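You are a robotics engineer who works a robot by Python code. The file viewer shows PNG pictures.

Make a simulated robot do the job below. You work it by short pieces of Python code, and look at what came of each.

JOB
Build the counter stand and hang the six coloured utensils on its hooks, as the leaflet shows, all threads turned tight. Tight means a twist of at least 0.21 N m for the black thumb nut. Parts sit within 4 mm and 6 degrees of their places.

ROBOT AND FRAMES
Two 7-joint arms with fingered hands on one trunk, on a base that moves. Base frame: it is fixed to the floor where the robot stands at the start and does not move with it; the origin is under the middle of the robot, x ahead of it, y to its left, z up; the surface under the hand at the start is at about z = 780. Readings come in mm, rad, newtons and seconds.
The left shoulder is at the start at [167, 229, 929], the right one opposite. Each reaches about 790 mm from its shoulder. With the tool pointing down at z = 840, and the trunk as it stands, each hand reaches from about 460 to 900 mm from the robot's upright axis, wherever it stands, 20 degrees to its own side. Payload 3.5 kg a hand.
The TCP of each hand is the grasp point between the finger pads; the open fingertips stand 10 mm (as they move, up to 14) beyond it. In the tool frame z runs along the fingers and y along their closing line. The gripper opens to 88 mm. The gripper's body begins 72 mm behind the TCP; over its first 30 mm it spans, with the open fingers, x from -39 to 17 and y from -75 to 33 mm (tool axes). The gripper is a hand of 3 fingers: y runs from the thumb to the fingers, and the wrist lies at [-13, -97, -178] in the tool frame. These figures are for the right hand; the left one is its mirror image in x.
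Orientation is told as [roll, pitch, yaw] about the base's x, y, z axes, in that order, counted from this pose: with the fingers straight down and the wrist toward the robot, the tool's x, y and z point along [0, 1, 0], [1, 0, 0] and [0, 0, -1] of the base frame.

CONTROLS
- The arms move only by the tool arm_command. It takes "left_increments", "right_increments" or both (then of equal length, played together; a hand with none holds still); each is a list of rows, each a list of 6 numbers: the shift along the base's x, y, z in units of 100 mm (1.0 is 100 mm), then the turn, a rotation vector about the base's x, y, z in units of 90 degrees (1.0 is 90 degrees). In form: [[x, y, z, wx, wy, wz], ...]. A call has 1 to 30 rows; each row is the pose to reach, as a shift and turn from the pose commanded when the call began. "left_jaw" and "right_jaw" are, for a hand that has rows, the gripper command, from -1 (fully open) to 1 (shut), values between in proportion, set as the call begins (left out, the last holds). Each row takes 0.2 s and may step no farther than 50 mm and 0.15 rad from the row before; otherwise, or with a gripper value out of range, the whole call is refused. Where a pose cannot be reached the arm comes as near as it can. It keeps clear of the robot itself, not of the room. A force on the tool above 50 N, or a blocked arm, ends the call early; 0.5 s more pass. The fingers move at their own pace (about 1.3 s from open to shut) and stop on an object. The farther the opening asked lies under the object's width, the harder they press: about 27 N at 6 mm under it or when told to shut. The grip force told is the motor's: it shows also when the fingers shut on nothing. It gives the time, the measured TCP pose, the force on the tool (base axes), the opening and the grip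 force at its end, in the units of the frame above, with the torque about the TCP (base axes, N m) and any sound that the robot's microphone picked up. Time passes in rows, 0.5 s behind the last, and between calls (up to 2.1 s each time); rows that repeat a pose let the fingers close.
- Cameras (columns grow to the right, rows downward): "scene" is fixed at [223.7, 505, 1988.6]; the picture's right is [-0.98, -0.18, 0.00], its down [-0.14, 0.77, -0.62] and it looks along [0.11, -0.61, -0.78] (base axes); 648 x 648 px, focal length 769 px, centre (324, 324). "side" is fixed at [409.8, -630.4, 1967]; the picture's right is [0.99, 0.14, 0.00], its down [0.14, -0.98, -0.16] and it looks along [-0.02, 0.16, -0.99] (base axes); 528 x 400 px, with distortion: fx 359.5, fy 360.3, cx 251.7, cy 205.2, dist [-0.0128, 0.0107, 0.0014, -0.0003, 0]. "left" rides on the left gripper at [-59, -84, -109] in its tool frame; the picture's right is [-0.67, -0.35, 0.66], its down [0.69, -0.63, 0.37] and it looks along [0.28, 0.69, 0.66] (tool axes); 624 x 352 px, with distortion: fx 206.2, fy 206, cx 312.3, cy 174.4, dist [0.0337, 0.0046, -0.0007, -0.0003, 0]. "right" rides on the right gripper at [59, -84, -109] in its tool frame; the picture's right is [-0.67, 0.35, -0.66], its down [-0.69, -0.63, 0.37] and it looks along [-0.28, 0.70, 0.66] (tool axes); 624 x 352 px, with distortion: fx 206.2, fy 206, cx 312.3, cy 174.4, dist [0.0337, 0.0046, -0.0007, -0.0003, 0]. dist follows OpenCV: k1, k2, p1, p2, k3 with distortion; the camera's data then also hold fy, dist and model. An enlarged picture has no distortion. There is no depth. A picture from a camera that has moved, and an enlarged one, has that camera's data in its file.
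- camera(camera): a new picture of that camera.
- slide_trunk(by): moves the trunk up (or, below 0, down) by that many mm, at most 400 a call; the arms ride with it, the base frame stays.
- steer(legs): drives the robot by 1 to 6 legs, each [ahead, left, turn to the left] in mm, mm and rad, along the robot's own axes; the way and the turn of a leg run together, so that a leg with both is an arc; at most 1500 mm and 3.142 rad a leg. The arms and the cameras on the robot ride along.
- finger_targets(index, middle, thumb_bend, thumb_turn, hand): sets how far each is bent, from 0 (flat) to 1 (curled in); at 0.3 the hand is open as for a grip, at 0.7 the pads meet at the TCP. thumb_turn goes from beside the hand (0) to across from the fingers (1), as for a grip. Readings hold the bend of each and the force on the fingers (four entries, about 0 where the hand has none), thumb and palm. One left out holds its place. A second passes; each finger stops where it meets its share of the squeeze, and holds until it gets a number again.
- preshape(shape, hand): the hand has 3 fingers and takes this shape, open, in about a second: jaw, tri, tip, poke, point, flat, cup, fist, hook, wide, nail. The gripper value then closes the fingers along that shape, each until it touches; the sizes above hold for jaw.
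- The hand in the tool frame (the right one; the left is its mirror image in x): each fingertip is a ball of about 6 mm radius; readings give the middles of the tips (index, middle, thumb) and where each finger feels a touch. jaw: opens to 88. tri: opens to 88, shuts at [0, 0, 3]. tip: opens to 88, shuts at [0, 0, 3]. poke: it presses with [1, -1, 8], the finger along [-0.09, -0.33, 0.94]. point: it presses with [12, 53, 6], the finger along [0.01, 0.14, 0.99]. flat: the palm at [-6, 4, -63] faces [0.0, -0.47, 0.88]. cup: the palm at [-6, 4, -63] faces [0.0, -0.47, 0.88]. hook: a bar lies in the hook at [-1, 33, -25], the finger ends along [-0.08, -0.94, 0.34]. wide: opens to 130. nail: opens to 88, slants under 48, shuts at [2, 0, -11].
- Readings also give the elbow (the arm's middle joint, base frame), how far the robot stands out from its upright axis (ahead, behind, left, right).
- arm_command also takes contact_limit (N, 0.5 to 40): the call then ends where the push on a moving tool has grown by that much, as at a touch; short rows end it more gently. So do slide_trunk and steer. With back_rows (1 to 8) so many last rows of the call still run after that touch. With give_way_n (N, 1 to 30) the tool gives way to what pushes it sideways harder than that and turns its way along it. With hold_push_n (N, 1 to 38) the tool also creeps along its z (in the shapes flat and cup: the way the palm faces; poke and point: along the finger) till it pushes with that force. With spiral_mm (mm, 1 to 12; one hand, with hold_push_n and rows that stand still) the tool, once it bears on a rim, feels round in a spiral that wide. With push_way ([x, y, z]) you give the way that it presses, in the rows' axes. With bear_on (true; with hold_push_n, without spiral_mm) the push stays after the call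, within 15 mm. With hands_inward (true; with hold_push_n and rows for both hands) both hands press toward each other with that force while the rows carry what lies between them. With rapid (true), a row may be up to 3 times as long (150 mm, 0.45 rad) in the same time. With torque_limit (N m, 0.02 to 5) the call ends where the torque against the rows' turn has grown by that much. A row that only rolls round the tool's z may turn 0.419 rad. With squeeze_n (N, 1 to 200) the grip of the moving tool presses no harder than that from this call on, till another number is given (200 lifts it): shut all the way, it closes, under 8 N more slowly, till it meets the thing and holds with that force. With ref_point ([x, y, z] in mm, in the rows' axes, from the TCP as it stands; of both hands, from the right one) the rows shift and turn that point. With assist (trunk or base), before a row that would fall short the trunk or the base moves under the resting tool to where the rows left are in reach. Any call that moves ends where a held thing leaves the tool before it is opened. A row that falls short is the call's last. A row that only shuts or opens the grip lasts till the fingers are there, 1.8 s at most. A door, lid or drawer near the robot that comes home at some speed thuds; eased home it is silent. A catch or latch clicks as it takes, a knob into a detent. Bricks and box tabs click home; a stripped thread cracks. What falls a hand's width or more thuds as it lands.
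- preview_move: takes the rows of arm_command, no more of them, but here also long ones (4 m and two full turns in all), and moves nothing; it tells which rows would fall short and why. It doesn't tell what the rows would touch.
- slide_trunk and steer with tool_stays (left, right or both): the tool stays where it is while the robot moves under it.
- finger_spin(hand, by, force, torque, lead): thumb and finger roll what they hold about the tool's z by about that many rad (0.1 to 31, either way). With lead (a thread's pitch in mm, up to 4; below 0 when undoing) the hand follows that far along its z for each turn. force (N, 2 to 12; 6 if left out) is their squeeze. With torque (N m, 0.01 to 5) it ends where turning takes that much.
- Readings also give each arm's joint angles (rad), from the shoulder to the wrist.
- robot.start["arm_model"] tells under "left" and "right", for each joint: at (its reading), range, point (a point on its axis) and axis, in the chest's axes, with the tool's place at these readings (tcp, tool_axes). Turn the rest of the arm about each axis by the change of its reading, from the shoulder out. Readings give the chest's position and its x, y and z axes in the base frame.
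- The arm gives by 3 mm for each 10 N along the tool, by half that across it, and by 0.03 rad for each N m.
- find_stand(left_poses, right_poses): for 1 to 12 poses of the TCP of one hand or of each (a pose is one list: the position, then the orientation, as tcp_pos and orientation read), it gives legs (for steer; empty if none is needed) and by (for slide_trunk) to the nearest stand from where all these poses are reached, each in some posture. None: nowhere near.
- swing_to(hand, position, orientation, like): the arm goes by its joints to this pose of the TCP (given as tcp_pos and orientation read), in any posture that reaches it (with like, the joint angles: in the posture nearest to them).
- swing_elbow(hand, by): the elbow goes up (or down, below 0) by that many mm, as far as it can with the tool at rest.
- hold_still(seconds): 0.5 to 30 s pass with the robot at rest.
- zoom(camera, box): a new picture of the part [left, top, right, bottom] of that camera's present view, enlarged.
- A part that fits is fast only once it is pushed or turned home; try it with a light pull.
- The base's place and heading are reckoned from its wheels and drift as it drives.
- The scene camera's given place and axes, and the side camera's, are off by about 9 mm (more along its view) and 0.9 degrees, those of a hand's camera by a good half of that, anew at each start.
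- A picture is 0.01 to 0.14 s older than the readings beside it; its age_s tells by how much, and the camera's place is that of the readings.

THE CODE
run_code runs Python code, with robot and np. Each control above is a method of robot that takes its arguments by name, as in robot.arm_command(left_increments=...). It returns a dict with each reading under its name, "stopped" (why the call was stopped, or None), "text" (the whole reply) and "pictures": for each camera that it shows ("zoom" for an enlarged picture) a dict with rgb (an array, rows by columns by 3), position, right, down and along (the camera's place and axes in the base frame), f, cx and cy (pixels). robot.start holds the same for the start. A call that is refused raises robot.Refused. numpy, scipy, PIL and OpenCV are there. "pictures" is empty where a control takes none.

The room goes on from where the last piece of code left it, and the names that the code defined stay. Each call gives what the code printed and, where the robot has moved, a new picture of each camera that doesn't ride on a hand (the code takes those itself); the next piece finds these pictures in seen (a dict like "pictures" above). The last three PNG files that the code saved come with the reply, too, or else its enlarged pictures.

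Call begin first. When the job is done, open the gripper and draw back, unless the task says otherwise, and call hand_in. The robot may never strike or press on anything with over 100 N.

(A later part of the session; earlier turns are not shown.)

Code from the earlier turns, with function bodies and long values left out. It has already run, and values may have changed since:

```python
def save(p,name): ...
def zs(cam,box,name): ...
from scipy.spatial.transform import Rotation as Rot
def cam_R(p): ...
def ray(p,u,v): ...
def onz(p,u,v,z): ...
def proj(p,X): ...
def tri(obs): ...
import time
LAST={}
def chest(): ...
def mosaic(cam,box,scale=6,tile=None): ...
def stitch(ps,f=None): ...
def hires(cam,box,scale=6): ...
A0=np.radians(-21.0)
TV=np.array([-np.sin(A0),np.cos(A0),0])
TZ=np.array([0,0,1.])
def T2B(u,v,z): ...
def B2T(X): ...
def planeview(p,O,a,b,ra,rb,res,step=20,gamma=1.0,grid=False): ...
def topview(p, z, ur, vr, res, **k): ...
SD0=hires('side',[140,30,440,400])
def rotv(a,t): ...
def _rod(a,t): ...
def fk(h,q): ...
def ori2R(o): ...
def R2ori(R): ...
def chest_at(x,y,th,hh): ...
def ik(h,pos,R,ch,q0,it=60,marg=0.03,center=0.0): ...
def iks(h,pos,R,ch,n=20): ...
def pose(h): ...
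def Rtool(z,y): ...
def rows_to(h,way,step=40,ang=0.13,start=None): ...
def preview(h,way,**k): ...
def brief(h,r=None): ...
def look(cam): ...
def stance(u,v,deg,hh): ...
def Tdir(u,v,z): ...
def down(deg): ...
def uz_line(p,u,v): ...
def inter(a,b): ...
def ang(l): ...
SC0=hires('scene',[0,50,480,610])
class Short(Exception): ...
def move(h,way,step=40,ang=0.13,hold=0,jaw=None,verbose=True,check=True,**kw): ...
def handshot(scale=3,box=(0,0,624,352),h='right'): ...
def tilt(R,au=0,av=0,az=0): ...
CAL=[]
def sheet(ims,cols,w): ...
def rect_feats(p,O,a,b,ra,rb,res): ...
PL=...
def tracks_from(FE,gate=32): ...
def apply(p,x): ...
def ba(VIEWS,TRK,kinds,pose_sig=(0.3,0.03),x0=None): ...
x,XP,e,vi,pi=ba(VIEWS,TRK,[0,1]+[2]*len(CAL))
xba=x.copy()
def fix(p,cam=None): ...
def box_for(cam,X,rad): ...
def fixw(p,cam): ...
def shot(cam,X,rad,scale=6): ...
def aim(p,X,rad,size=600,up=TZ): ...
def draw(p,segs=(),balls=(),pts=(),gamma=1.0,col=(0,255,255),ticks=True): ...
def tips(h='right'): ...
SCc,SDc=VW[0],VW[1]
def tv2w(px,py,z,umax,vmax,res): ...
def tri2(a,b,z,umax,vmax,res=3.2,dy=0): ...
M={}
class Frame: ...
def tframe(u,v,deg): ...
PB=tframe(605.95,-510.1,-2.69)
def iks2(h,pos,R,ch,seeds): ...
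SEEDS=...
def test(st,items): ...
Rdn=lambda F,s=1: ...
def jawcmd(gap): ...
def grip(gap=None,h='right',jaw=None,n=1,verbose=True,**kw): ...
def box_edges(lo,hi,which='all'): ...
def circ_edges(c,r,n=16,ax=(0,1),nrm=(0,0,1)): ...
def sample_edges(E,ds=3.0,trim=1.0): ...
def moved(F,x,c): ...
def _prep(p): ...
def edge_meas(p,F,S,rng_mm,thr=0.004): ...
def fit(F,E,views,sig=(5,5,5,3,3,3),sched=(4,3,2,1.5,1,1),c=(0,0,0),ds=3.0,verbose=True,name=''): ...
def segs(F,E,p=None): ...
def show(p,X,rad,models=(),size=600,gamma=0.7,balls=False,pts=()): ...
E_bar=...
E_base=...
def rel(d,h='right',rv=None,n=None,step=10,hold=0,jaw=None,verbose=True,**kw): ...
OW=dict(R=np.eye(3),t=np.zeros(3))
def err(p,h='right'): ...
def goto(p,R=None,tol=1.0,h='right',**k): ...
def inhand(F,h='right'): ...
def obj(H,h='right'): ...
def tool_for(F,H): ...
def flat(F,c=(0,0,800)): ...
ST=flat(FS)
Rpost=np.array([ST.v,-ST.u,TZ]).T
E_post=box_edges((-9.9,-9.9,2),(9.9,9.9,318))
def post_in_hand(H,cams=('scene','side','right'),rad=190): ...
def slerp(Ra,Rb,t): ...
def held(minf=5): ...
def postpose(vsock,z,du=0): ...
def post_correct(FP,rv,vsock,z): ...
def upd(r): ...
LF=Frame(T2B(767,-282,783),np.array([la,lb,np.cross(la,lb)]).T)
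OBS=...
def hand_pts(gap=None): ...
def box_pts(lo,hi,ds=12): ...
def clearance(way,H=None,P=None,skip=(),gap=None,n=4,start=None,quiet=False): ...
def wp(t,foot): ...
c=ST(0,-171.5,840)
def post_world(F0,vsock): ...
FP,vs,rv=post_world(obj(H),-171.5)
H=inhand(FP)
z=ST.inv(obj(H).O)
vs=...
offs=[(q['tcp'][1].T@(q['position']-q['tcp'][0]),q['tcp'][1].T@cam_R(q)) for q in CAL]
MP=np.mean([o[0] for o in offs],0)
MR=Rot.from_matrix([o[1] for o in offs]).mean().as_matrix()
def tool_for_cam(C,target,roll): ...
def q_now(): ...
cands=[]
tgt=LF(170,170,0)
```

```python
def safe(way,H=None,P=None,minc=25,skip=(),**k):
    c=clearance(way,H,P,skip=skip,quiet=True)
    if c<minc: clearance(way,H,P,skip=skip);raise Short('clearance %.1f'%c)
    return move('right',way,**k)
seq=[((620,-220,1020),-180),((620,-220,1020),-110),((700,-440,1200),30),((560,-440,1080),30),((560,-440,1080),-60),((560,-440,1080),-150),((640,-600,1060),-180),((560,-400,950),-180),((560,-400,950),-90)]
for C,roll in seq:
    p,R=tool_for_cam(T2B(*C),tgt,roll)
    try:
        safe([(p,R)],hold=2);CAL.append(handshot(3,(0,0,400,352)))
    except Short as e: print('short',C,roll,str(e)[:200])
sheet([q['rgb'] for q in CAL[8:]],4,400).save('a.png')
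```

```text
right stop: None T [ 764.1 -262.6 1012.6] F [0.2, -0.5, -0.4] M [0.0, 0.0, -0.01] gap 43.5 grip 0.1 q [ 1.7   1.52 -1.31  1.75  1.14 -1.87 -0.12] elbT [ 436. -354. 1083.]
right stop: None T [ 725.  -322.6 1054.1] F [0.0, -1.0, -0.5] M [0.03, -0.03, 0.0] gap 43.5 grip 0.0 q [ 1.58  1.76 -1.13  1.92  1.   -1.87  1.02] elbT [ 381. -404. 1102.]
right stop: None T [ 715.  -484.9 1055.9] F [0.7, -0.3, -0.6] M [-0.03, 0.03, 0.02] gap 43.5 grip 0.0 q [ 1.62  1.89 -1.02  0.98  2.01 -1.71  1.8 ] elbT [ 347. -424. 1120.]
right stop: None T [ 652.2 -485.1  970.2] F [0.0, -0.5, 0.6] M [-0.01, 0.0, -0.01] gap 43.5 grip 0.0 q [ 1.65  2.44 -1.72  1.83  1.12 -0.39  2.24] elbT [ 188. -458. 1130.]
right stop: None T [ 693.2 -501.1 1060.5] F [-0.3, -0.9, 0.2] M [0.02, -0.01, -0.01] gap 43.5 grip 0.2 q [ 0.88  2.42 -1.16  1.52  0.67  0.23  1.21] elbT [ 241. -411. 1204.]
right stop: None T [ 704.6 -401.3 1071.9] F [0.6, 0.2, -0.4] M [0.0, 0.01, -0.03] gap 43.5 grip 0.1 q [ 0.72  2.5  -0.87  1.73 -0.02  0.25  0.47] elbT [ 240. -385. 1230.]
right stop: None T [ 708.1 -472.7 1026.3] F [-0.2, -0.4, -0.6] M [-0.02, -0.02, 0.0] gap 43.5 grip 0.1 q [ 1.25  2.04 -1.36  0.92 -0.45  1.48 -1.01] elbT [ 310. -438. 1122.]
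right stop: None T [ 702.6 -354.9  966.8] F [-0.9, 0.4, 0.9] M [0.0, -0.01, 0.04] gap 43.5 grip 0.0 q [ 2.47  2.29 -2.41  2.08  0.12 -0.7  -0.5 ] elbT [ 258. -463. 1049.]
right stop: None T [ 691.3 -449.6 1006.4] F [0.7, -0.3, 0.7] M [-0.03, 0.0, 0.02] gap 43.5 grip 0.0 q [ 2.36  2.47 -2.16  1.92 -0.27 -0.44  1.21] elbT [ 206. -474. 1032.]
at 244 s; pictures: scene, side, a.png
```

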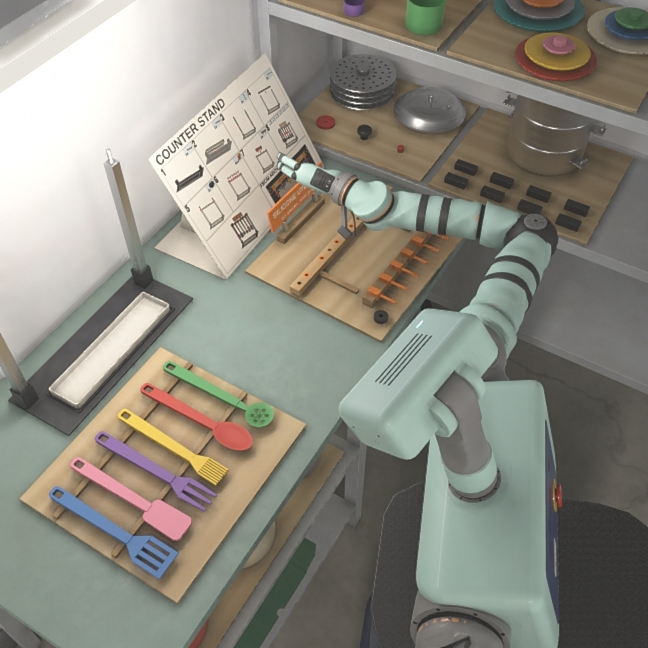

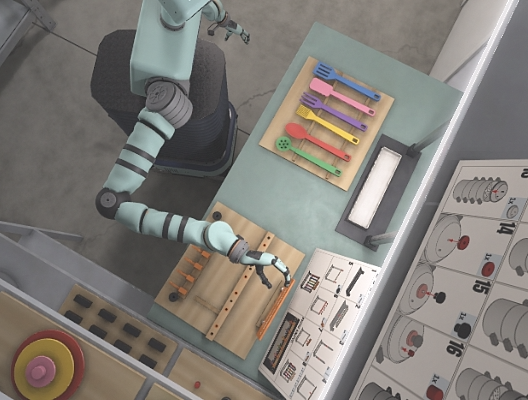

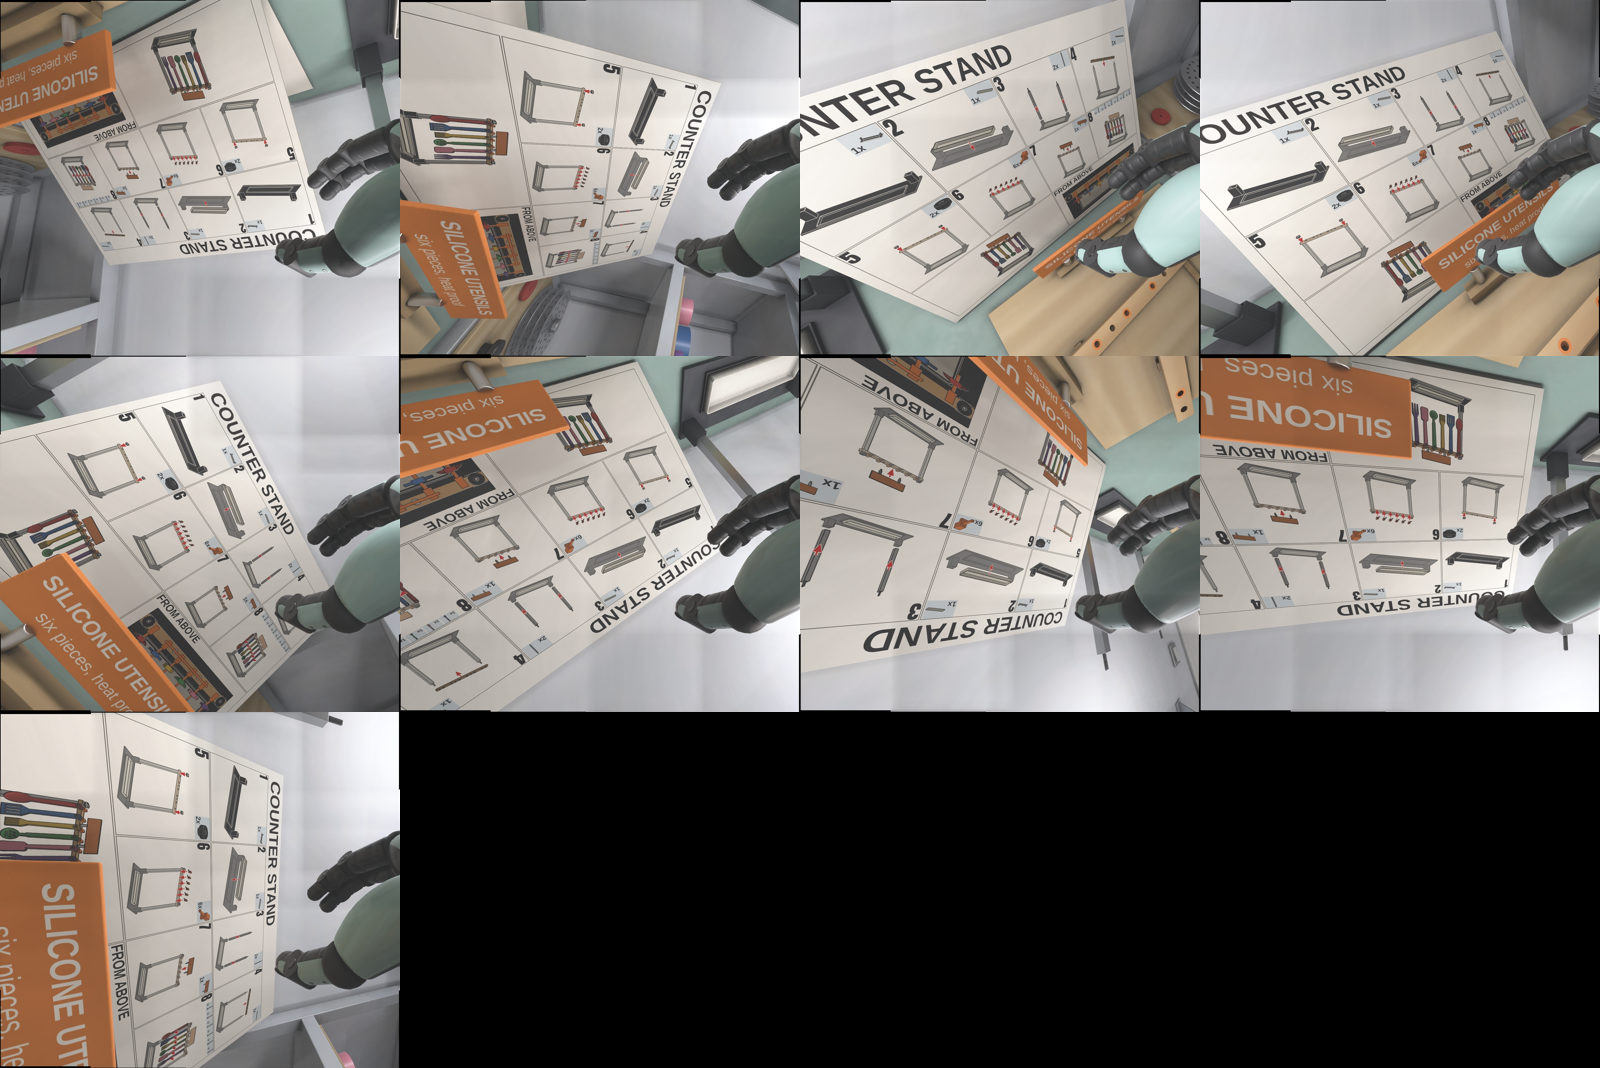

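```python
VIEWS=[SC0,SD0]+CAL;kinds=[0,1]+[2]*len(CAL)
Vc=[apply(v,xba[:18].reshape(3,6)[k]) for v,k in zip(VIEWS,kinds)]
# true leaflet plane from the points
Xl=XP[(np.abs(LF.inv(XP)[:,2])<15)&(B2T(XP)[:,0]>765)&(B2T(XP)[:,1]<-280)]
for _ in range(4):
    c0=Xl.mean(0);nn=np.linalg.svd(Xl-c0,full_matrices=False)[2][2];d=(Xl-c0)@nn;Xl=Xl[np.abs(d)<max(0.3,2*np.median(np.abs(d)))]
nn*=np.sign(nn[2]);la=np.cross(TZ,nn);la/=np.linalg.norm(la);la*=np.sign(-la@TV);lb=np.cross(nn,la);O_=LF.O-nn*((LF.O-c0)@nn)
LF=Frame(O_,np.array([la,lb,nn]).T);OBS['leaflet']=(LF,(0,0,-120),(430,315,3));print(B2T(O_),np.degrees(np.arcsin(lb[2])),len(Xl))
PL[0]=(LF.O,la,lb,(0,430),(330,0),2.5)
empty=(np.zeros((0,2)),np.zeros((0,2)),np.zeros((0,128),np.float32),np.zeros(0),np.zeros(0))
FE=[[rect_feats(v,*pl_) if (j==0 or i<10) else empty for i,v in enumerate(Vc)] for j,pl_ in enumerate(PL)]
TRK=tracks_from(FE,gate=14);print(len(TRK))
TRK=[t for i,t in enumerate(TRK) if len(t)>=7 or i%2==0]
x0=np.zeros(18+6*len(VIEWS));x0[:18]=xba[:18]
t0=time.time();x2,XP2,e,vi,pi=ba(VIEWS,TRK,kinds,pose_sig=(0.45,0.04),x0=x0);print(time.time()-t0)
print(xba[:18].reshape(3,6));print(x2[:18].reshape(3,6));print(np.round(x2[18:].reshape(-1,6),2));print([round(float(np.median(e[vi==k])),3) for k in range(len(VIEWS))])
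```

```text
[ 762.75 -282.12  785.46] 60.00361188275116 1259
3388
201.01005053520203
[[12.28 -7.89 -1.08  0.33  0.01  0.13]
 [ 2.39  0.57 -2.43  0.28 -0.11  0.24]
 [-0.33  3.66  7.59 -0.3  -0.84 -0.14]]
[[ 9.93 -7.73 -1.01  0.31  0.08  0.18]
 [ 3.27  1.33 -1.97  0.3  -0.12  0.33]
 [-0.88  3.52  8.67 -0.35 -0.81 -0.09]]
[[ 0.   -0.   -0.    0.    0.    0.  ]
 [ 0.    0.   -0.    0.   -0.    0.  ]
 [-0.14 -0.32 -0.29  0.05 -0.06  0.03]
 [ 0.16 -0.44  0.29 -0.03  0.04 -0.04]
 [ 0.01  0.1   0.04  0.    0.01 -0.05]
 [-0.06  0.35 -0.97 -0.04 -0.01 -0.01]
 [-0.73  0.2  -0.37 -0.05 -0.01 -0.01]
 [ 0.68  0.77  1.23 -0.02 -0.02  0.01]
 [-0.13  0.12  0.04  0.02 -0.07 -0.01]
 [ 0.15 -0.83  0.84  0.05  0.    0.03]
 [-0.9   0.25 -1.72  0.01  0.01 -0.07]
 [-1.06 -0.24 -1.28  0.02  0.03  0.05]
 [ 0.41 -0.56  0.13  0.   -0.04  0.12]
 [ 0.26  0.19  0.06  0.02  0.    0.04]
 [ 0.09 -0.14  0.66 -0.03  0.03 -0.04]
 [ 0.66  0.09 -0.3  -0.02 -0.    0.  ]
 [ 0.1  -0.46  0.01  0.01  0.07 -0.04]
 [ 0.1   1.01  1.3  -0.01 -0.    0.01]
 [ 0.4  -0.08  0.33  0.03  0.01 -0.02]]
[0.069, 0.071, 0.053, 0.063, 0.053, 0.068, 0.054, 0.05, 0.066, 0.096, 0.046, 0.06, 0.059, 0.055, 0.06, 0.053, 0.054, 0.049, 0.052]
at 244 s; pictures: none, as the robot has not moved
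```

```python
xba=x2.copy();XP=XP2
CORR={'scene':xba[0:6].copy(),'side':xba[6:12].copy(),'right':xba[12:18].copy()}
SDo,SCo=SDc,SCc
VW=[apply(v,xba[:18].reshape(3,6)[k]+xba[18:].reshape(-1,6)[i]) for i,(v,k) in enumerate(zip(VIEWS,kinds))]
SCc,SDc=VW[0],VW[1]
FS=fit(ST,E_base,VW[:10],c=(0,0,800),name='base');FB=fit(Frame(PB(0,0,815.3),PB.R),E_bar,VW[:6],name='bar')
ST=flat(FS);PB=flat(FB,(0,0,0));print(B2T(ST.O),B2T(PB.O),FB.O[2],FS(0,0,800)[2])
def tri_old(a,b,z,umax,vmax,res=3.2):
    Xa=tv2w(*a,z,umax,vmax,res);Xb=tv2w(*b,z,umax,vmax,res)
    return tri([(SDc,*proj(SDo,Xa)[0]),(SCc,*proj(SCo,Xb)[0])])
for n,a,b in [('FL',(85,41),(39,68)),('FR',(1277,44),(1231,71)),('NL',(83,1106),(37,1135)),('rail1R',(1251,277),(1231,288)),('rail1L',(79,273),(61,285)),('rail2L',(79,679),(59,691)),
   ('blue',(160,228),(167,224)),('pink',(352,202),(360,198)),('purple',(549,206),(556,202)),('yellow',(731,216),(738,212)),('red',(942,211),(950,206)),('green',(1138,223),(1146,219)),
   ('blue_n',(158,728),(166,725)),('pink_n',(351,702),(358,698)),('purple_n',(548,706),(554,702)),('yellow_n',(711,715),(717,711)),('red_n',(941,710),(947,707)),('green_n',(1138,722),(1145,719))]:
    X,e=tri_old(a,b,808,780,320);M['U'+n]=X;print(n,B2T(X).round(1),e)
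planeview(VW[5],LF.O,la,lb,(205,415),(100,0),7.5,step=10).save('a.png')
planeview(VW[11],LF.O,la,lb,(40,170),(100,0),8,step=0).save('b.png')
sheet([planeview(VW[14],LF.O,la,lb,(160,220),(195,160),12,step=0),planeview(VW[14],LF.O,la,lb,(60,120),(195,160),12,step=0),planeview(VW[16],LF.O,la,lb,(215,315),(195,100),8,step=0),planeview(VW[15],LF.O,la,lb,(315,415),(195,100),8,step=0)],2,720).save('c.png')
```

```text
base fit x [ 1.34 -0.35 -1.77 -0.07 -0.24 -0.09] sd [0.05 0.04 0.06 0.02 0.03 0.02] inliers 2708 / 3288 [566, 566, 147, 66, 195, 42, 229, 401, 545, 531]
bar fit x [ 0.4  -0.22 -1.21  0.01  0.31 -0.05] sd [0.03 0.04 0.07 0.03 0.19 0.01] inliers 3596 / 3699 [672, 524, 627, 562, 654, 660]
[905.3 -19.3   0. ] [ 606.34 -510.34    0.  ] 814.0861892588456 798.2261089324785
FL [771.3 304.6 789.3] [0.0, 0.0]
FR [769.8 -73.7 789.2] [0.0, 0.0]
NL [433.  305.8 789.1] [0.2, 0.2]
rail1R [695.2 -68.5 799.2] [0.1, 0.1]
rail1L [696.7 299.9 799.7] [0.2, 0.2]
rail2L [569.1 300.5 799.2] [0.0, 0.0]
blue [710.2 268.7 809.2] [0.0, 0.0]
pink [718.1 208.5 809.5] [0.1, 0.1]
purple [716.9 147.3 809.2] [0.0, 0.0]
yellow [713.7  90.5 809.2] [0.0, 0.0]
red [715.1  24.5 809.7] [0.0, 0.0]
green [711.2 -36.7 809.5] [0.1, 0.1]
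blue_n [554.  269.3 809.4] [0.2, 0.2]
pink_n [562.2 209.3 809.3] [0.0, 0.0]
purple_n [560.9 148.  809. ] [0.0, 0.0]
yellow_n [558.   97.1 809. ] [0.0, 0.0]
red_n [559.3  25.3 808.9] [0.1, 0.1]
green_n [555.5 -36.3 809.1] [0.2, 0.2]
at 244 s; pictures: a.png, b.png, c.png
```

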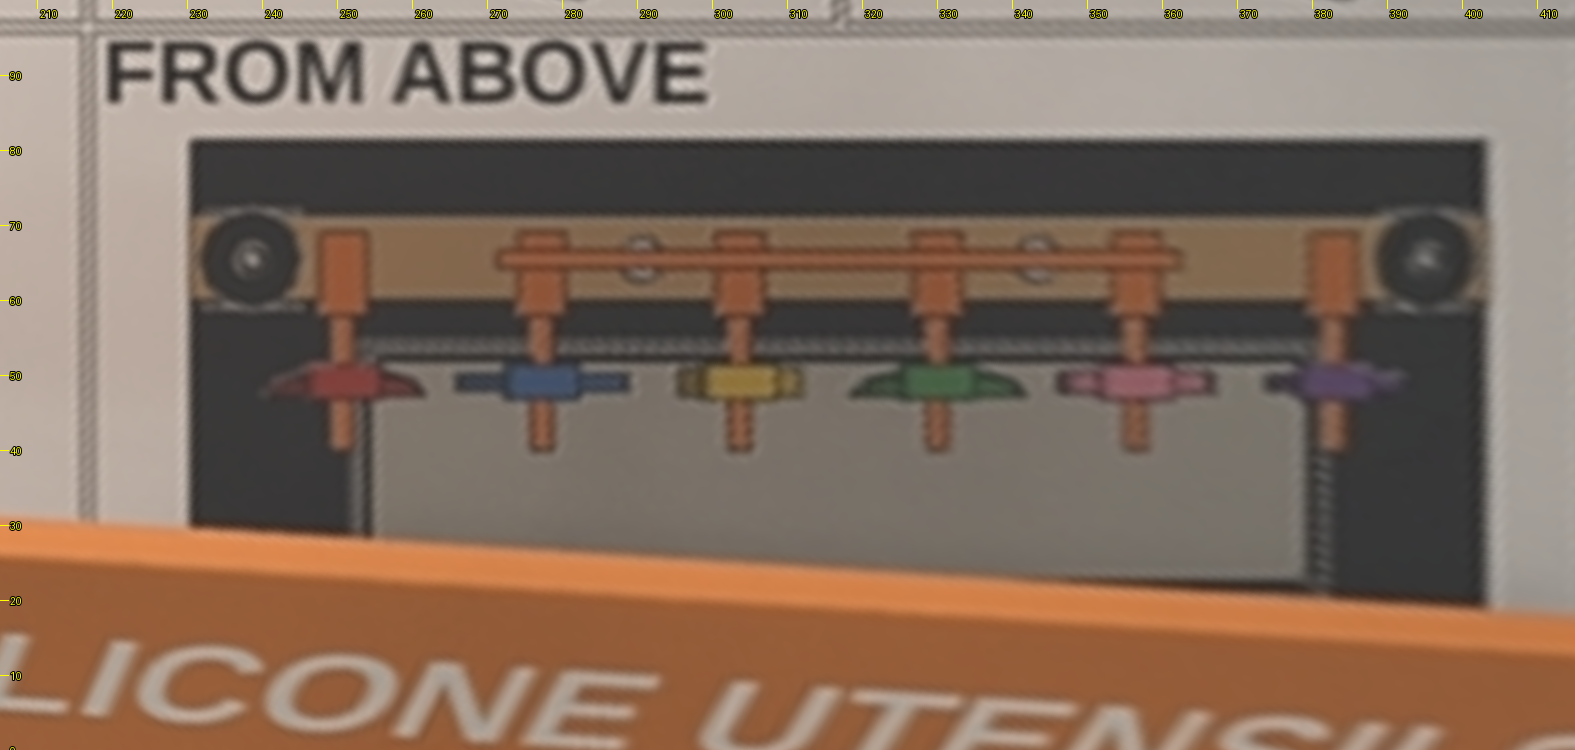

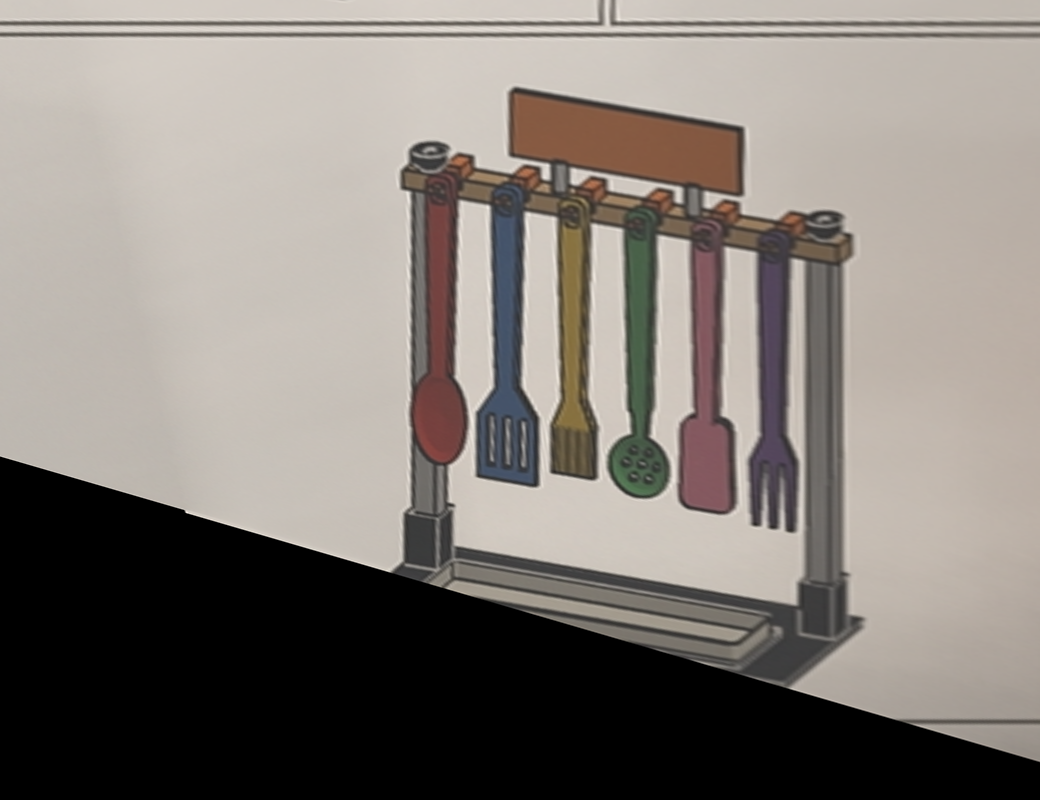

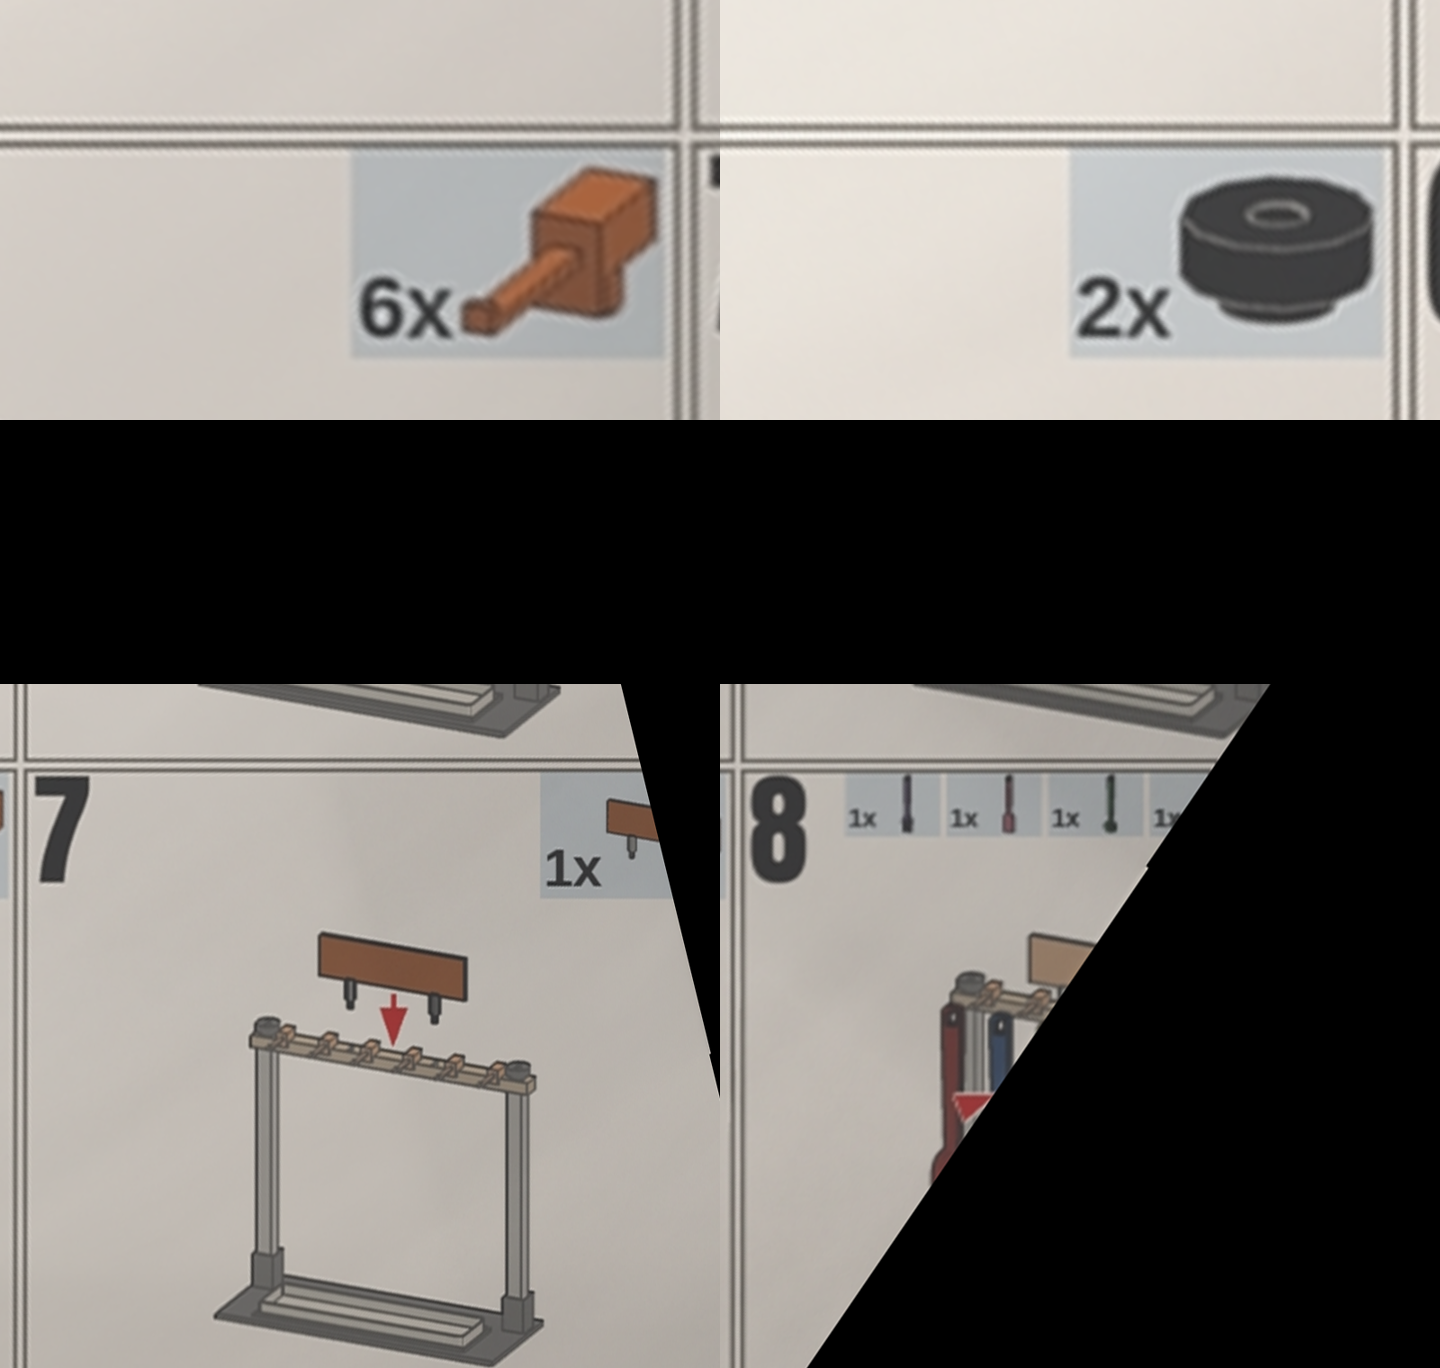

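```python
ST.O[2]=-1.8;PB.O[2]=-1.3
def refresh_obs():
    for k,(F,lo,hi) in list(OBS.items()):
        if k in('board','bar','hooks','nut1','nut2','sign'): OBS[k]=(PB,lo,hi)
        if k in('base','postL','postR','top'): OBS[k]=(ST,lo,hi)
refresh_obs()
v=fix(hires('side',[0,0,330,400],2),'side')
topview(v,0,(-900,600),(-1300,700),0.6,step=100,gamma=0.7,grid=True).save('a.png')
planeview(v,np.array([3.3,0,150.]),np.array([0,1.,0]),np.array([1.,0,0]),(400,-400),(400,-400),1.1,step=50,gamma=0.5,grid=True).save('b.png')
Rv=lambda F,s=1:Rtool(-TZ,s*F.v)
items=[('bar',PB(0,0,812),Rdn(PB)),('sign',PB(115,0,875),Rdn(PB)),('nut1',PB(-182,146,803),down(0)),('nut2',PB(-161,-144,803),down(0)),('h1',PB(-140,110,822),Rv(PB)),('h6',PB(-140,-110,822),Rv(PB)),('h1-',PB(-140,110,822),Rv(PB,-1)),('h6-',PB(-140,-110,822),Rv(PB,-1))]
for st in [(100,-420,90,200),(0,-420,90,200),(-100,-420,90,200),(-100,-420,90,150),(0,-300,90,200),(0,-200,45,150),(0,-200,45,200),(0,-150,20,150)]: test(st,items)
items=[('bar',ST(0,0,1160),Rdn(ST)),('sign',ST(0,0,1200),Rdn(ST)),('nutL',ST(0,171,1150),Rdn(ST)),('nutR',ST(0,-171,1150),Rdn(ST)),('hL',ST(0,145,1155),Rv(ST)),('hR',ST(0,-145,1155),Rv(ST)),('hL-',ST(0,145,1155),Rv(ST,-1)),('hR-',ST(0,-145,1155),Rv(ST,-1))]
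for st in [(130,-180,90,200),(130,-180,90,150),(130,-100,90,200),(130,0,90,200),(110,-150,75,200)]: test(st,items)
```

```text
(100, -420, 90, 200)  bar:0.04 sign:0.07 nut1:-- nut2:-- h1:-- h6:0.30 h1-:-- h6-:--
(0, -420, 90, 200)  bar:0.11 sign:0.07 nut1:-- nut2:-- h1:0.04 h6:0.17 h1-:0.16 h6-:0.05
(-100, -420, 90, 200)  bar:0.10 sign:0.15 nut1:0.04 nut2:0.06 h1:0.35 h6:0.10 h1-:0.17 h6-:0.09
(-100, -420, 90, 150)  bar:0.08 sign:0.11 nut1:-- nut2:0.07 h1:0.13 h6:0.16 h1-:0.17 h6-:0.33
(0, -300, 90, 200)  bar:0.08 sign:0.12 nut1:-- nut2:-- h1:0.09 h6:0.16 h1-:0.13 h6-:0.21
(0, -200, 45, 150)  bar:0.23 sign:0.36 nut1:-- nut2:0.05 h1:0.13 h6:0.03 h1-:0.07 h6-:0.08
(0, -200, 45, 200)  bar:0.30 sign:0.53 nut1:-- nut2:0.06 h1:0.14 h6:0.07 h1-:0.05 h6-:0.29
(0, -150, 20, 150)  bar:0.72 sign:1.15 nut1:-- nut2:0.35 h1:0.54 h6:0.58 h1-:0.07 h6-:0.08
(130, -180, 90, 200)  bar:0.39 sign:0.28 nutL:0.71 nutR:0.29 hL:-- hR:-- hL-:-- hR-:0.24
(130, -180, 90, 150)  bar:0.19 sign:0.20 nutL:0.65 nutR:0.24 hL:-- hR:-- hL-:-- hR-:0.27
(130, -100, 90, 200)  bar:0.41 sign:0.19 nutL:0.58 nutR:0.14 hL:0.46 hR:-- hL-:-- hR-:0.35
(130, 0, 90, 200)  bar:0.29 sign:0.33 nutL:0.42 nutR:0.05 hL:0.36 hR:-- hL-:0.17 hR-:0.13
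(110, -150, 75, 200)  bar:0.54 sign:0.56 nutL:0.84 nutR:0.59 hL:-- hR:-- hL-:-- hR-:0.20
at 244 s; pictures: a.png, b.png
```

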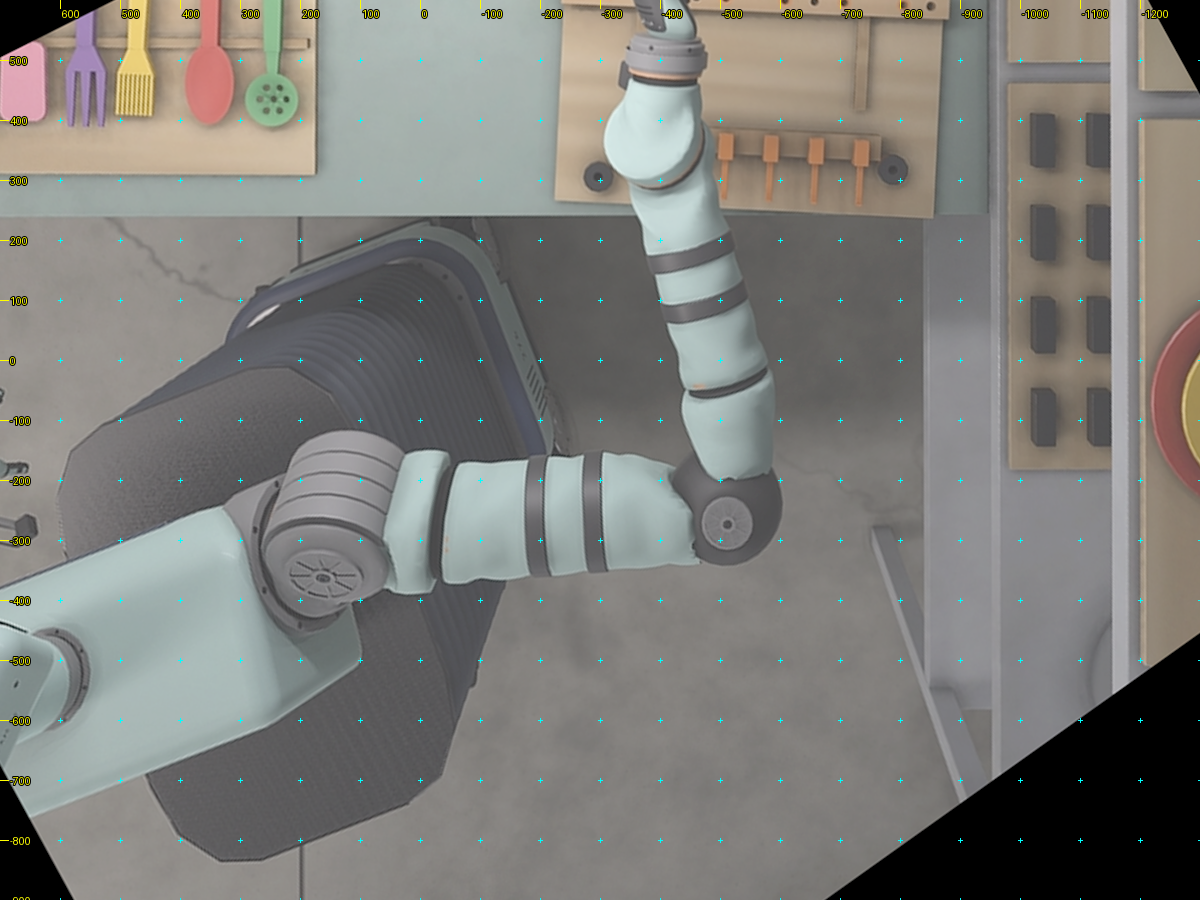

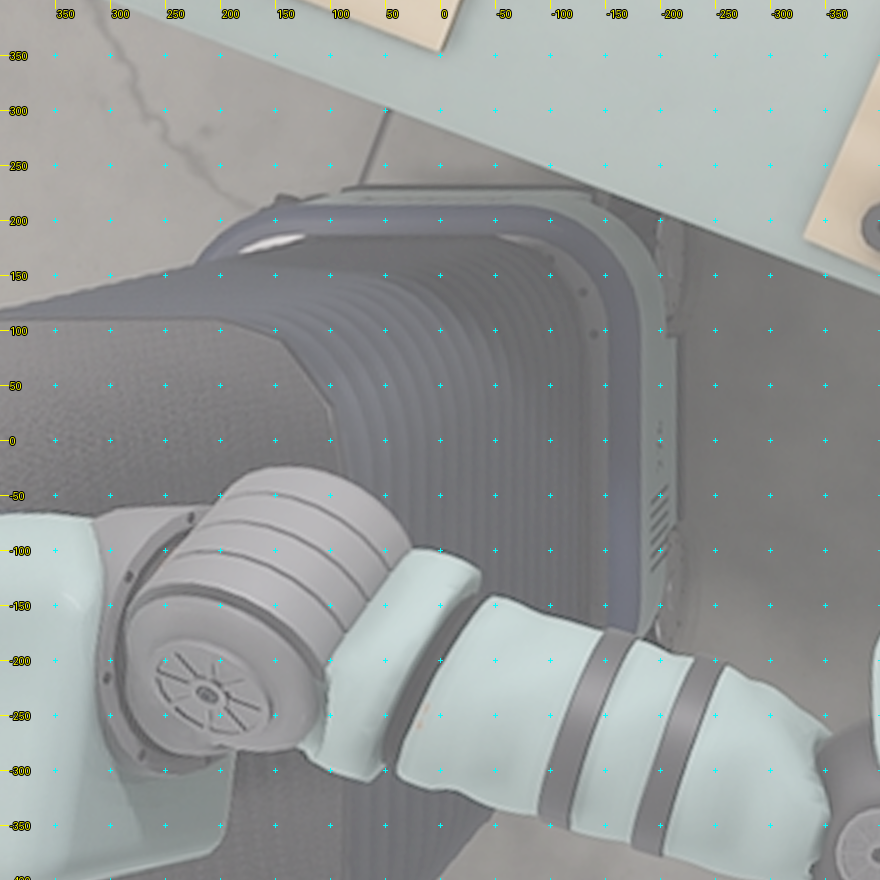

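```python
def o2w(p): return OW['R']@np.array(p,float)+OW['t']
def w2o(p): return OW['R'].T@(np.array(p,float)-OW['t'])
def pose(h): return o2w(LAST[h+'_tcp_pos']),OW['R']@ori2R(LAST[h+'_orientation'])
def chest(): return o2w(LAST['chest position']),np.array(LAST['chest axes'])@OW['R'].T
def base_pose():
    x,y,th=LAST['robot x, y, heading'];p=B2T(o2w([x,y,0]));return p[0],p[1],np.degrees(th+np.arctan2(OW['R'][1,0],OW['R'][0,0])-A0)
def rows_to(h,way,step=40,ang=0.13,start=None):
    p0,Ra=start or pose(h);pc,Rc=p0,Ra;rows=[];W=OW['R'].T
    for p,R in way:
        p=pc if p is None else np.array(p,float);R=Rc if R is None else R
        rv=Rot.from_matrix(R@Rc.T).as_rotvec();n=max(1,int(np.ceil(max(np.linalg.norm(p-pc)/step,np.linalg.norm(rv)/ang))))
        for k in range(1,n+1):
            Rk=Rot.from_rotvec(rv*k/n).as_matrix()@Rc
            rows.append([float(x) for x in np.r_[W@(pc+(p-pc)*k/n-p0)/100,W@Rot.from_matrix(Rk@Ra.T).as_rotvec()/(np.pi/2)]])
        pc,Rc=p,R
    return rows
def brief(h='right',r=None):
    r=r or LAST
    print('stop:',(r.get('stopped') or '')[:70],'T',B2T(o2w(r[h+'_tcp_pos'])).round(1),'F(T)',B2T(OW['R']@r[h+'_wrist_force']).round(1),'M',B2T(OW['R']@r[h+'_wrist_torque']).round(2),'gap',r[h+'_finger_gap'],'q',np.round(r[h+'_joint angles'],2),'elbT',B2T(o2w(r[h+'_elbow'])).round())
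def xform(p,R,t):
    q=dict(p);q.update(position=R@np.array(p['position'])+t,right=R@p['right'],down=R@p['down'],along=R@p['along']);return q
def fixw(p,cam):
    q=fix(p,cam);return xform(q,OW['R'],OW['t']) if cam in('left','right') else q
def swing(p,R,like=None,h='right'):
    a=dict(hand=h,position=[float(v) for v in w2o(p)],orientation=[float(v) for v in R2ori(OW['R'].T@R)])
    if like is not None: a['like']=[float(v) for v in like]
    r=upd(robot.swing_to(**a));brief(h);return r
def drive(*stops,**kw):
    """stops: (u,v,deg); each is done as a straight shift, then a turn"""
    u,v,d=base_pose();legs=[]
    for (u2,v2,d2) in stops:
        u2=u if u2 is None else u2;v2=v if v2 is None else v2;d2=d if d2 is None else d2
        a=np.radians(d);du,dv=u2-u,v2-v
        if np.hypot(du,dv)>2: legs.append([float(du*np.cos(a)+dv*np.sin(a)),float(-du*np.sin(a)+dv*np.cos(a)),0.])
        if abs(d2-d)>0.3: legs.append([0.,0.,float(np.radians(d2-d))])
        u,v,d=u2,v2,d2
    r=upd(robot.steer(legs=legs,**kw));print('drive',r['stopped'],np.round(base_pose(),1),r['stands out']);return r
def trunk_h(): return -LAST['trunk travel left (down, up)'][0]-25
def trunk(hh):
    r=upd(robot.slide_trunk(by=float(hh-trunk_h())));print('trunk',trunk_h(),r['stopped']);return r
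safe([(T2B(600,-420,1020),Rdn(PB))],hold=1,jaw=jawcmd(36))
o=iks2('right',*pose('right'),chest(),SEEDS)
for m,q,el in o: print(round(m,2),q,B2T(el).round())
pitchR=lambda deg,s=1:rotv(ST.v,np.radians(-deg))@Rv(ST,s)
items=[('bar',ST(0,0,1160),Rdn(ST)),('hL',ST(0,145,1155),Rv(ST)),('hM',ST(0,0,1155),Rv(ST)),('hR',ST(0,-145,1155),Rv(ST)),('hL12',ST(0,145,1155),pitchR(12)),('hR12',ST(0,-145,1155),pitchR(12))]
for st in [(155,-180,90,200),(155,-280,90,200),(155,-100,90,200),(155,-250,90,150),(140,-200,80,200)]: test(st,items)
```

```text
stop:  T [ 598.9 -419.2 1021.2] F(T) [ 0.2  0.5 -0.1] M [-0.01 -0.03 -0.01] gap 35.5 q [ 1.28  2.41 -1.06  1.69  2.33 -1.12  0.49] elbT [ 216. -432. 1180.]
0.24 [ 1.65  2.33 -1.24  1.69  2.18 -1.32  0.63] [ 222. -453. 1138.]
0.19 [ 1.34  2.38 -1.09  1.69  2.29 -1.16  0.52] [ 216. -438. 1170.]
0.18 [ 1.32  2.38 -1.08  1.68  2.3  -1.15  0.51] [ 216. -436. 1173.]
0.14 [ 1.15  2.43 -1.02  1.68  2.38 -1.05  0.43] [ 214. -423. 1192.]
0.13 [ 1.11  2.44 -1.01  1.68  2.41 -1.03  0.4 ] [ 214. -420. 1197.]
0.09 [ 0.99  2.48 -0.97  1.67  2.49 -0.95  0.33] [ 215. -407. 1212.]
0.06 [ 0.92  2.5  -0.96  1.67 -1.07  0.91  2.93] [ 216. -400. 1220.]
0.03 [ 0.83  2.54 -0.94  1.66  2.64 -0.86  0.19] [ 219. -388. 1231.]
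(155, -180, 90, 200)  bar:0.27 hL:0.39 hM:0.22 hR:0.21 hL12:0.32 hR12:0.11
(155, -280, 90, 200)  bar:0.44 hL:-- hM:0.34 hR:0.21 hL12:0.63 hR12:0.04
(155, -100, 90, 200)  bar:0.30 hL:0.29 hM:0.21 hR:-- hL12:0.20 hR12:0.03
(155, -250, 90, 150)  bar:0.22 hL:-- hM:0.34 hR:0.27 hL12:0.60 hR12:0.16
(140, -200, 80, 200)  bar:0.51 hL:-- hM:0.35 hR:0.33 hL12:0.74 hR12:0.13
at 246 s; pictures: scene, side
```

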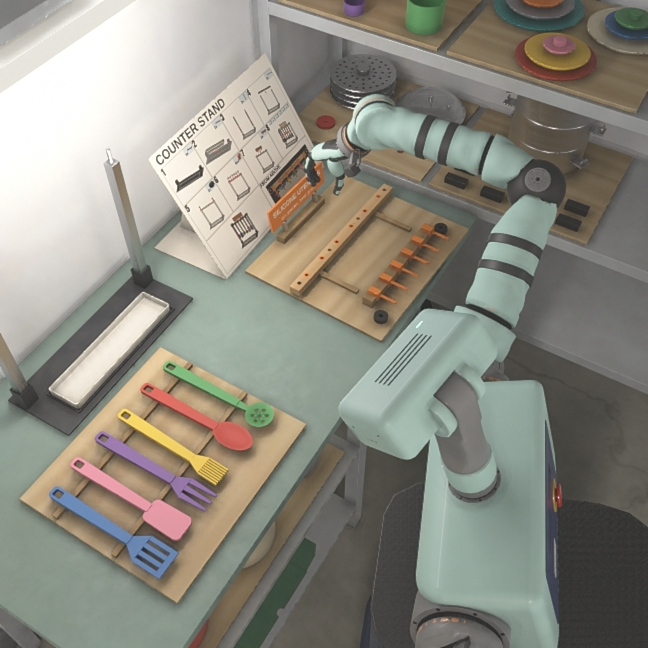

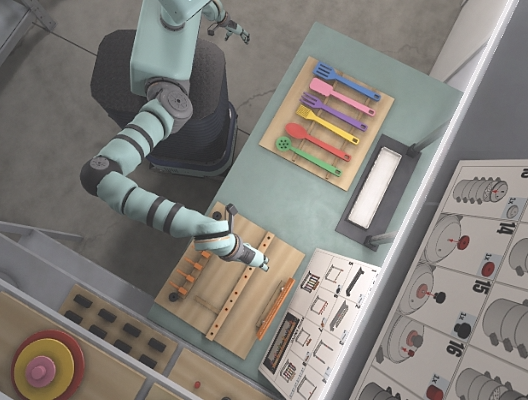

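```python
FB=fit(Frame(PB(0,0,815.3),PB.R),E_bar,[shot('scene',PB(0,0,810),200),shot('side',PB(0,0,810),200)],name='bar')
Hb0=Frame([0,0,3-8.0],np.array([[0,1,0],[1,0,0],[0,0,-1.]]).T)   # bar top 8 mm above the fingertip centres
FBf=Frame(FB.O,flat(FB,(0,0,0)).R)
pg,Rg=tool_for(FBf,Hb0);print(PB.inv(pg))
safe([(pg+TZ*90,Rg),(pg+TZ*30,Rg)],minc=10);goto(pg+TZ*22,Rg)
rel(-TZ*22-err(pg+TZ*22)*0.5,step=5,contact_limit=2.5)
grip(jaw=1,n=10,squeeze_n=8)
rel(TZ*8,step=3,hold=2);OBS.pop('bar')
def bar_in_hand(H,cams=('scene','side','right')):
    p,R=pose('right');F0=obj(H)
    vs=[shot(c,p,210,4) if c!='right' else shot('right',p+R[:,0]*20,100,3) for c in cams]
    FP=fit(F0,E_bar,vs,sig=(3,3,3,3,4,3),sched=(5,4,3,2,1.5,1),verbose=False)
    Hh=inhand(FP);print('t',LAST['time_s'],'in hand',Hh.O.round(2),'turn',Rot.from_matrix(Hh.R@Hb0.R.T).as_rotvec(degrees=True).round(2),FP.n,'/',FP.ntot,LAST['right_finger forces'],LAST['right_finger_gap'],LAST['right_wrist_force']);return Hh,FP,vs
H,FP,vs=bar_in_hand(Hb0)
for k in range(4):
    upd(robot.hold_still(seconds=4));H,FP,vs=bar_in_hand(H)
sheet([show(v,FP.O,200 if i<2 else 80,[(FP,E_bar)],balls=True) for i,v in enumerate(vs)],3,600).save('a.png')
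```

```text
bar fit x [ 0.62 -0.03  0.06 -0.    0.78  0.4 ] sd [0.04 0.07 0.1  0.05 0.42 0.02] inliers 1151 / 1176 [673, 503]
[  0.62  -0.03 810.36]
stop:  T [ 608.6 -510.9  838.9] F(T) [ 0.3 -0.7 -0.6] M [0.   0.02 0.01] gap 35.5 q [ 1.44  2.24 -1.75  1.54  2.36 -0.56 -0.09] elbT [ 255. -451. 1132.]
goto err T [-0.2 -0.6  0.4] rot [-0.   -0.44  0.26] F [0.1, -0.3, -0.6] q [ 1.46  2.23 -1.79  1.54  2.38 -0.52 -0.13] None
stop:  T [ 605.4 -510.3  809. ] F(T) [-0.   0.6 -0.3] M [-0.   -0.02  0.03] gap 35.5 q [ 1.47  2.2  -1.87  1.54  2.4  -0.45 -0.19] elbT [ 264. -451. 1123.]
gap 21.0 grip 8.5 tips [[5.0, 16.6, 3.3], [-8.8, 17.1, 2.9], [0.3, -15.8, 2.4]] ff [4.9, 2.0, 0.1, 0.1, 7.2, 0.0] F [0.0, -0.7, -0.7] None
stop:  T [ 605.7 -510.5  816. ] F(T) [-0.3 -0.4 -0.2] M [-0.02 -0.03  0.  ] gap 20.7 q [ 1.46  2.21 -1.84  1.54  2.4  -0.48 -0.17] elbT [ 260. -452. 1126.]
t 254.1 in hand [-0.49  1.46 -5.86] turn [ 2.19 -0.51 -0.22] 1478 / 1578 [4.9, 2.0, 0.0, 0.1, 7.1, 0.1] 20.7 [-0.4, -0.3, -0.2]
t 258.1 in hand [-0.31  1.12 -5.99] turn [ 1.75 -2.12  1.42] 1459 / 1565 [5.1, 2.5, 0.1, 0.0, 7.5, 0.0] 21.8 [-0.3, 0.7, -1.0]
t 262.1 in hand [-0.43  0.78 -5.99] turn [ 1.24 -1.26  1.52] 1346 / 1566 [5.2, 2.0, 0.0, 0.0, 7.4, 0.0] 20.3 [0.0, -0.2, -0.2]
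t 266.1 in hand [-1.11  1.02 -5.43] turn [1.7  0.95 0.23] 1471 / 1593 [5.2, 2.2, 0.0, 0.0, 7.3, 0.1] 19.0 [-1.1, 0.6, -1.8]
t 270.1 in hand [-0.77  0.92 -5.61] turn [ 1.27 -0.64 -0.08] 1465 / 1573 [4.8, 2.9, 0.0, 0.0, 7.7, 0.0] 20.0 [-0.6, 0.7, -1.2]
at 270 s; pictures: scene, side, a.png
```

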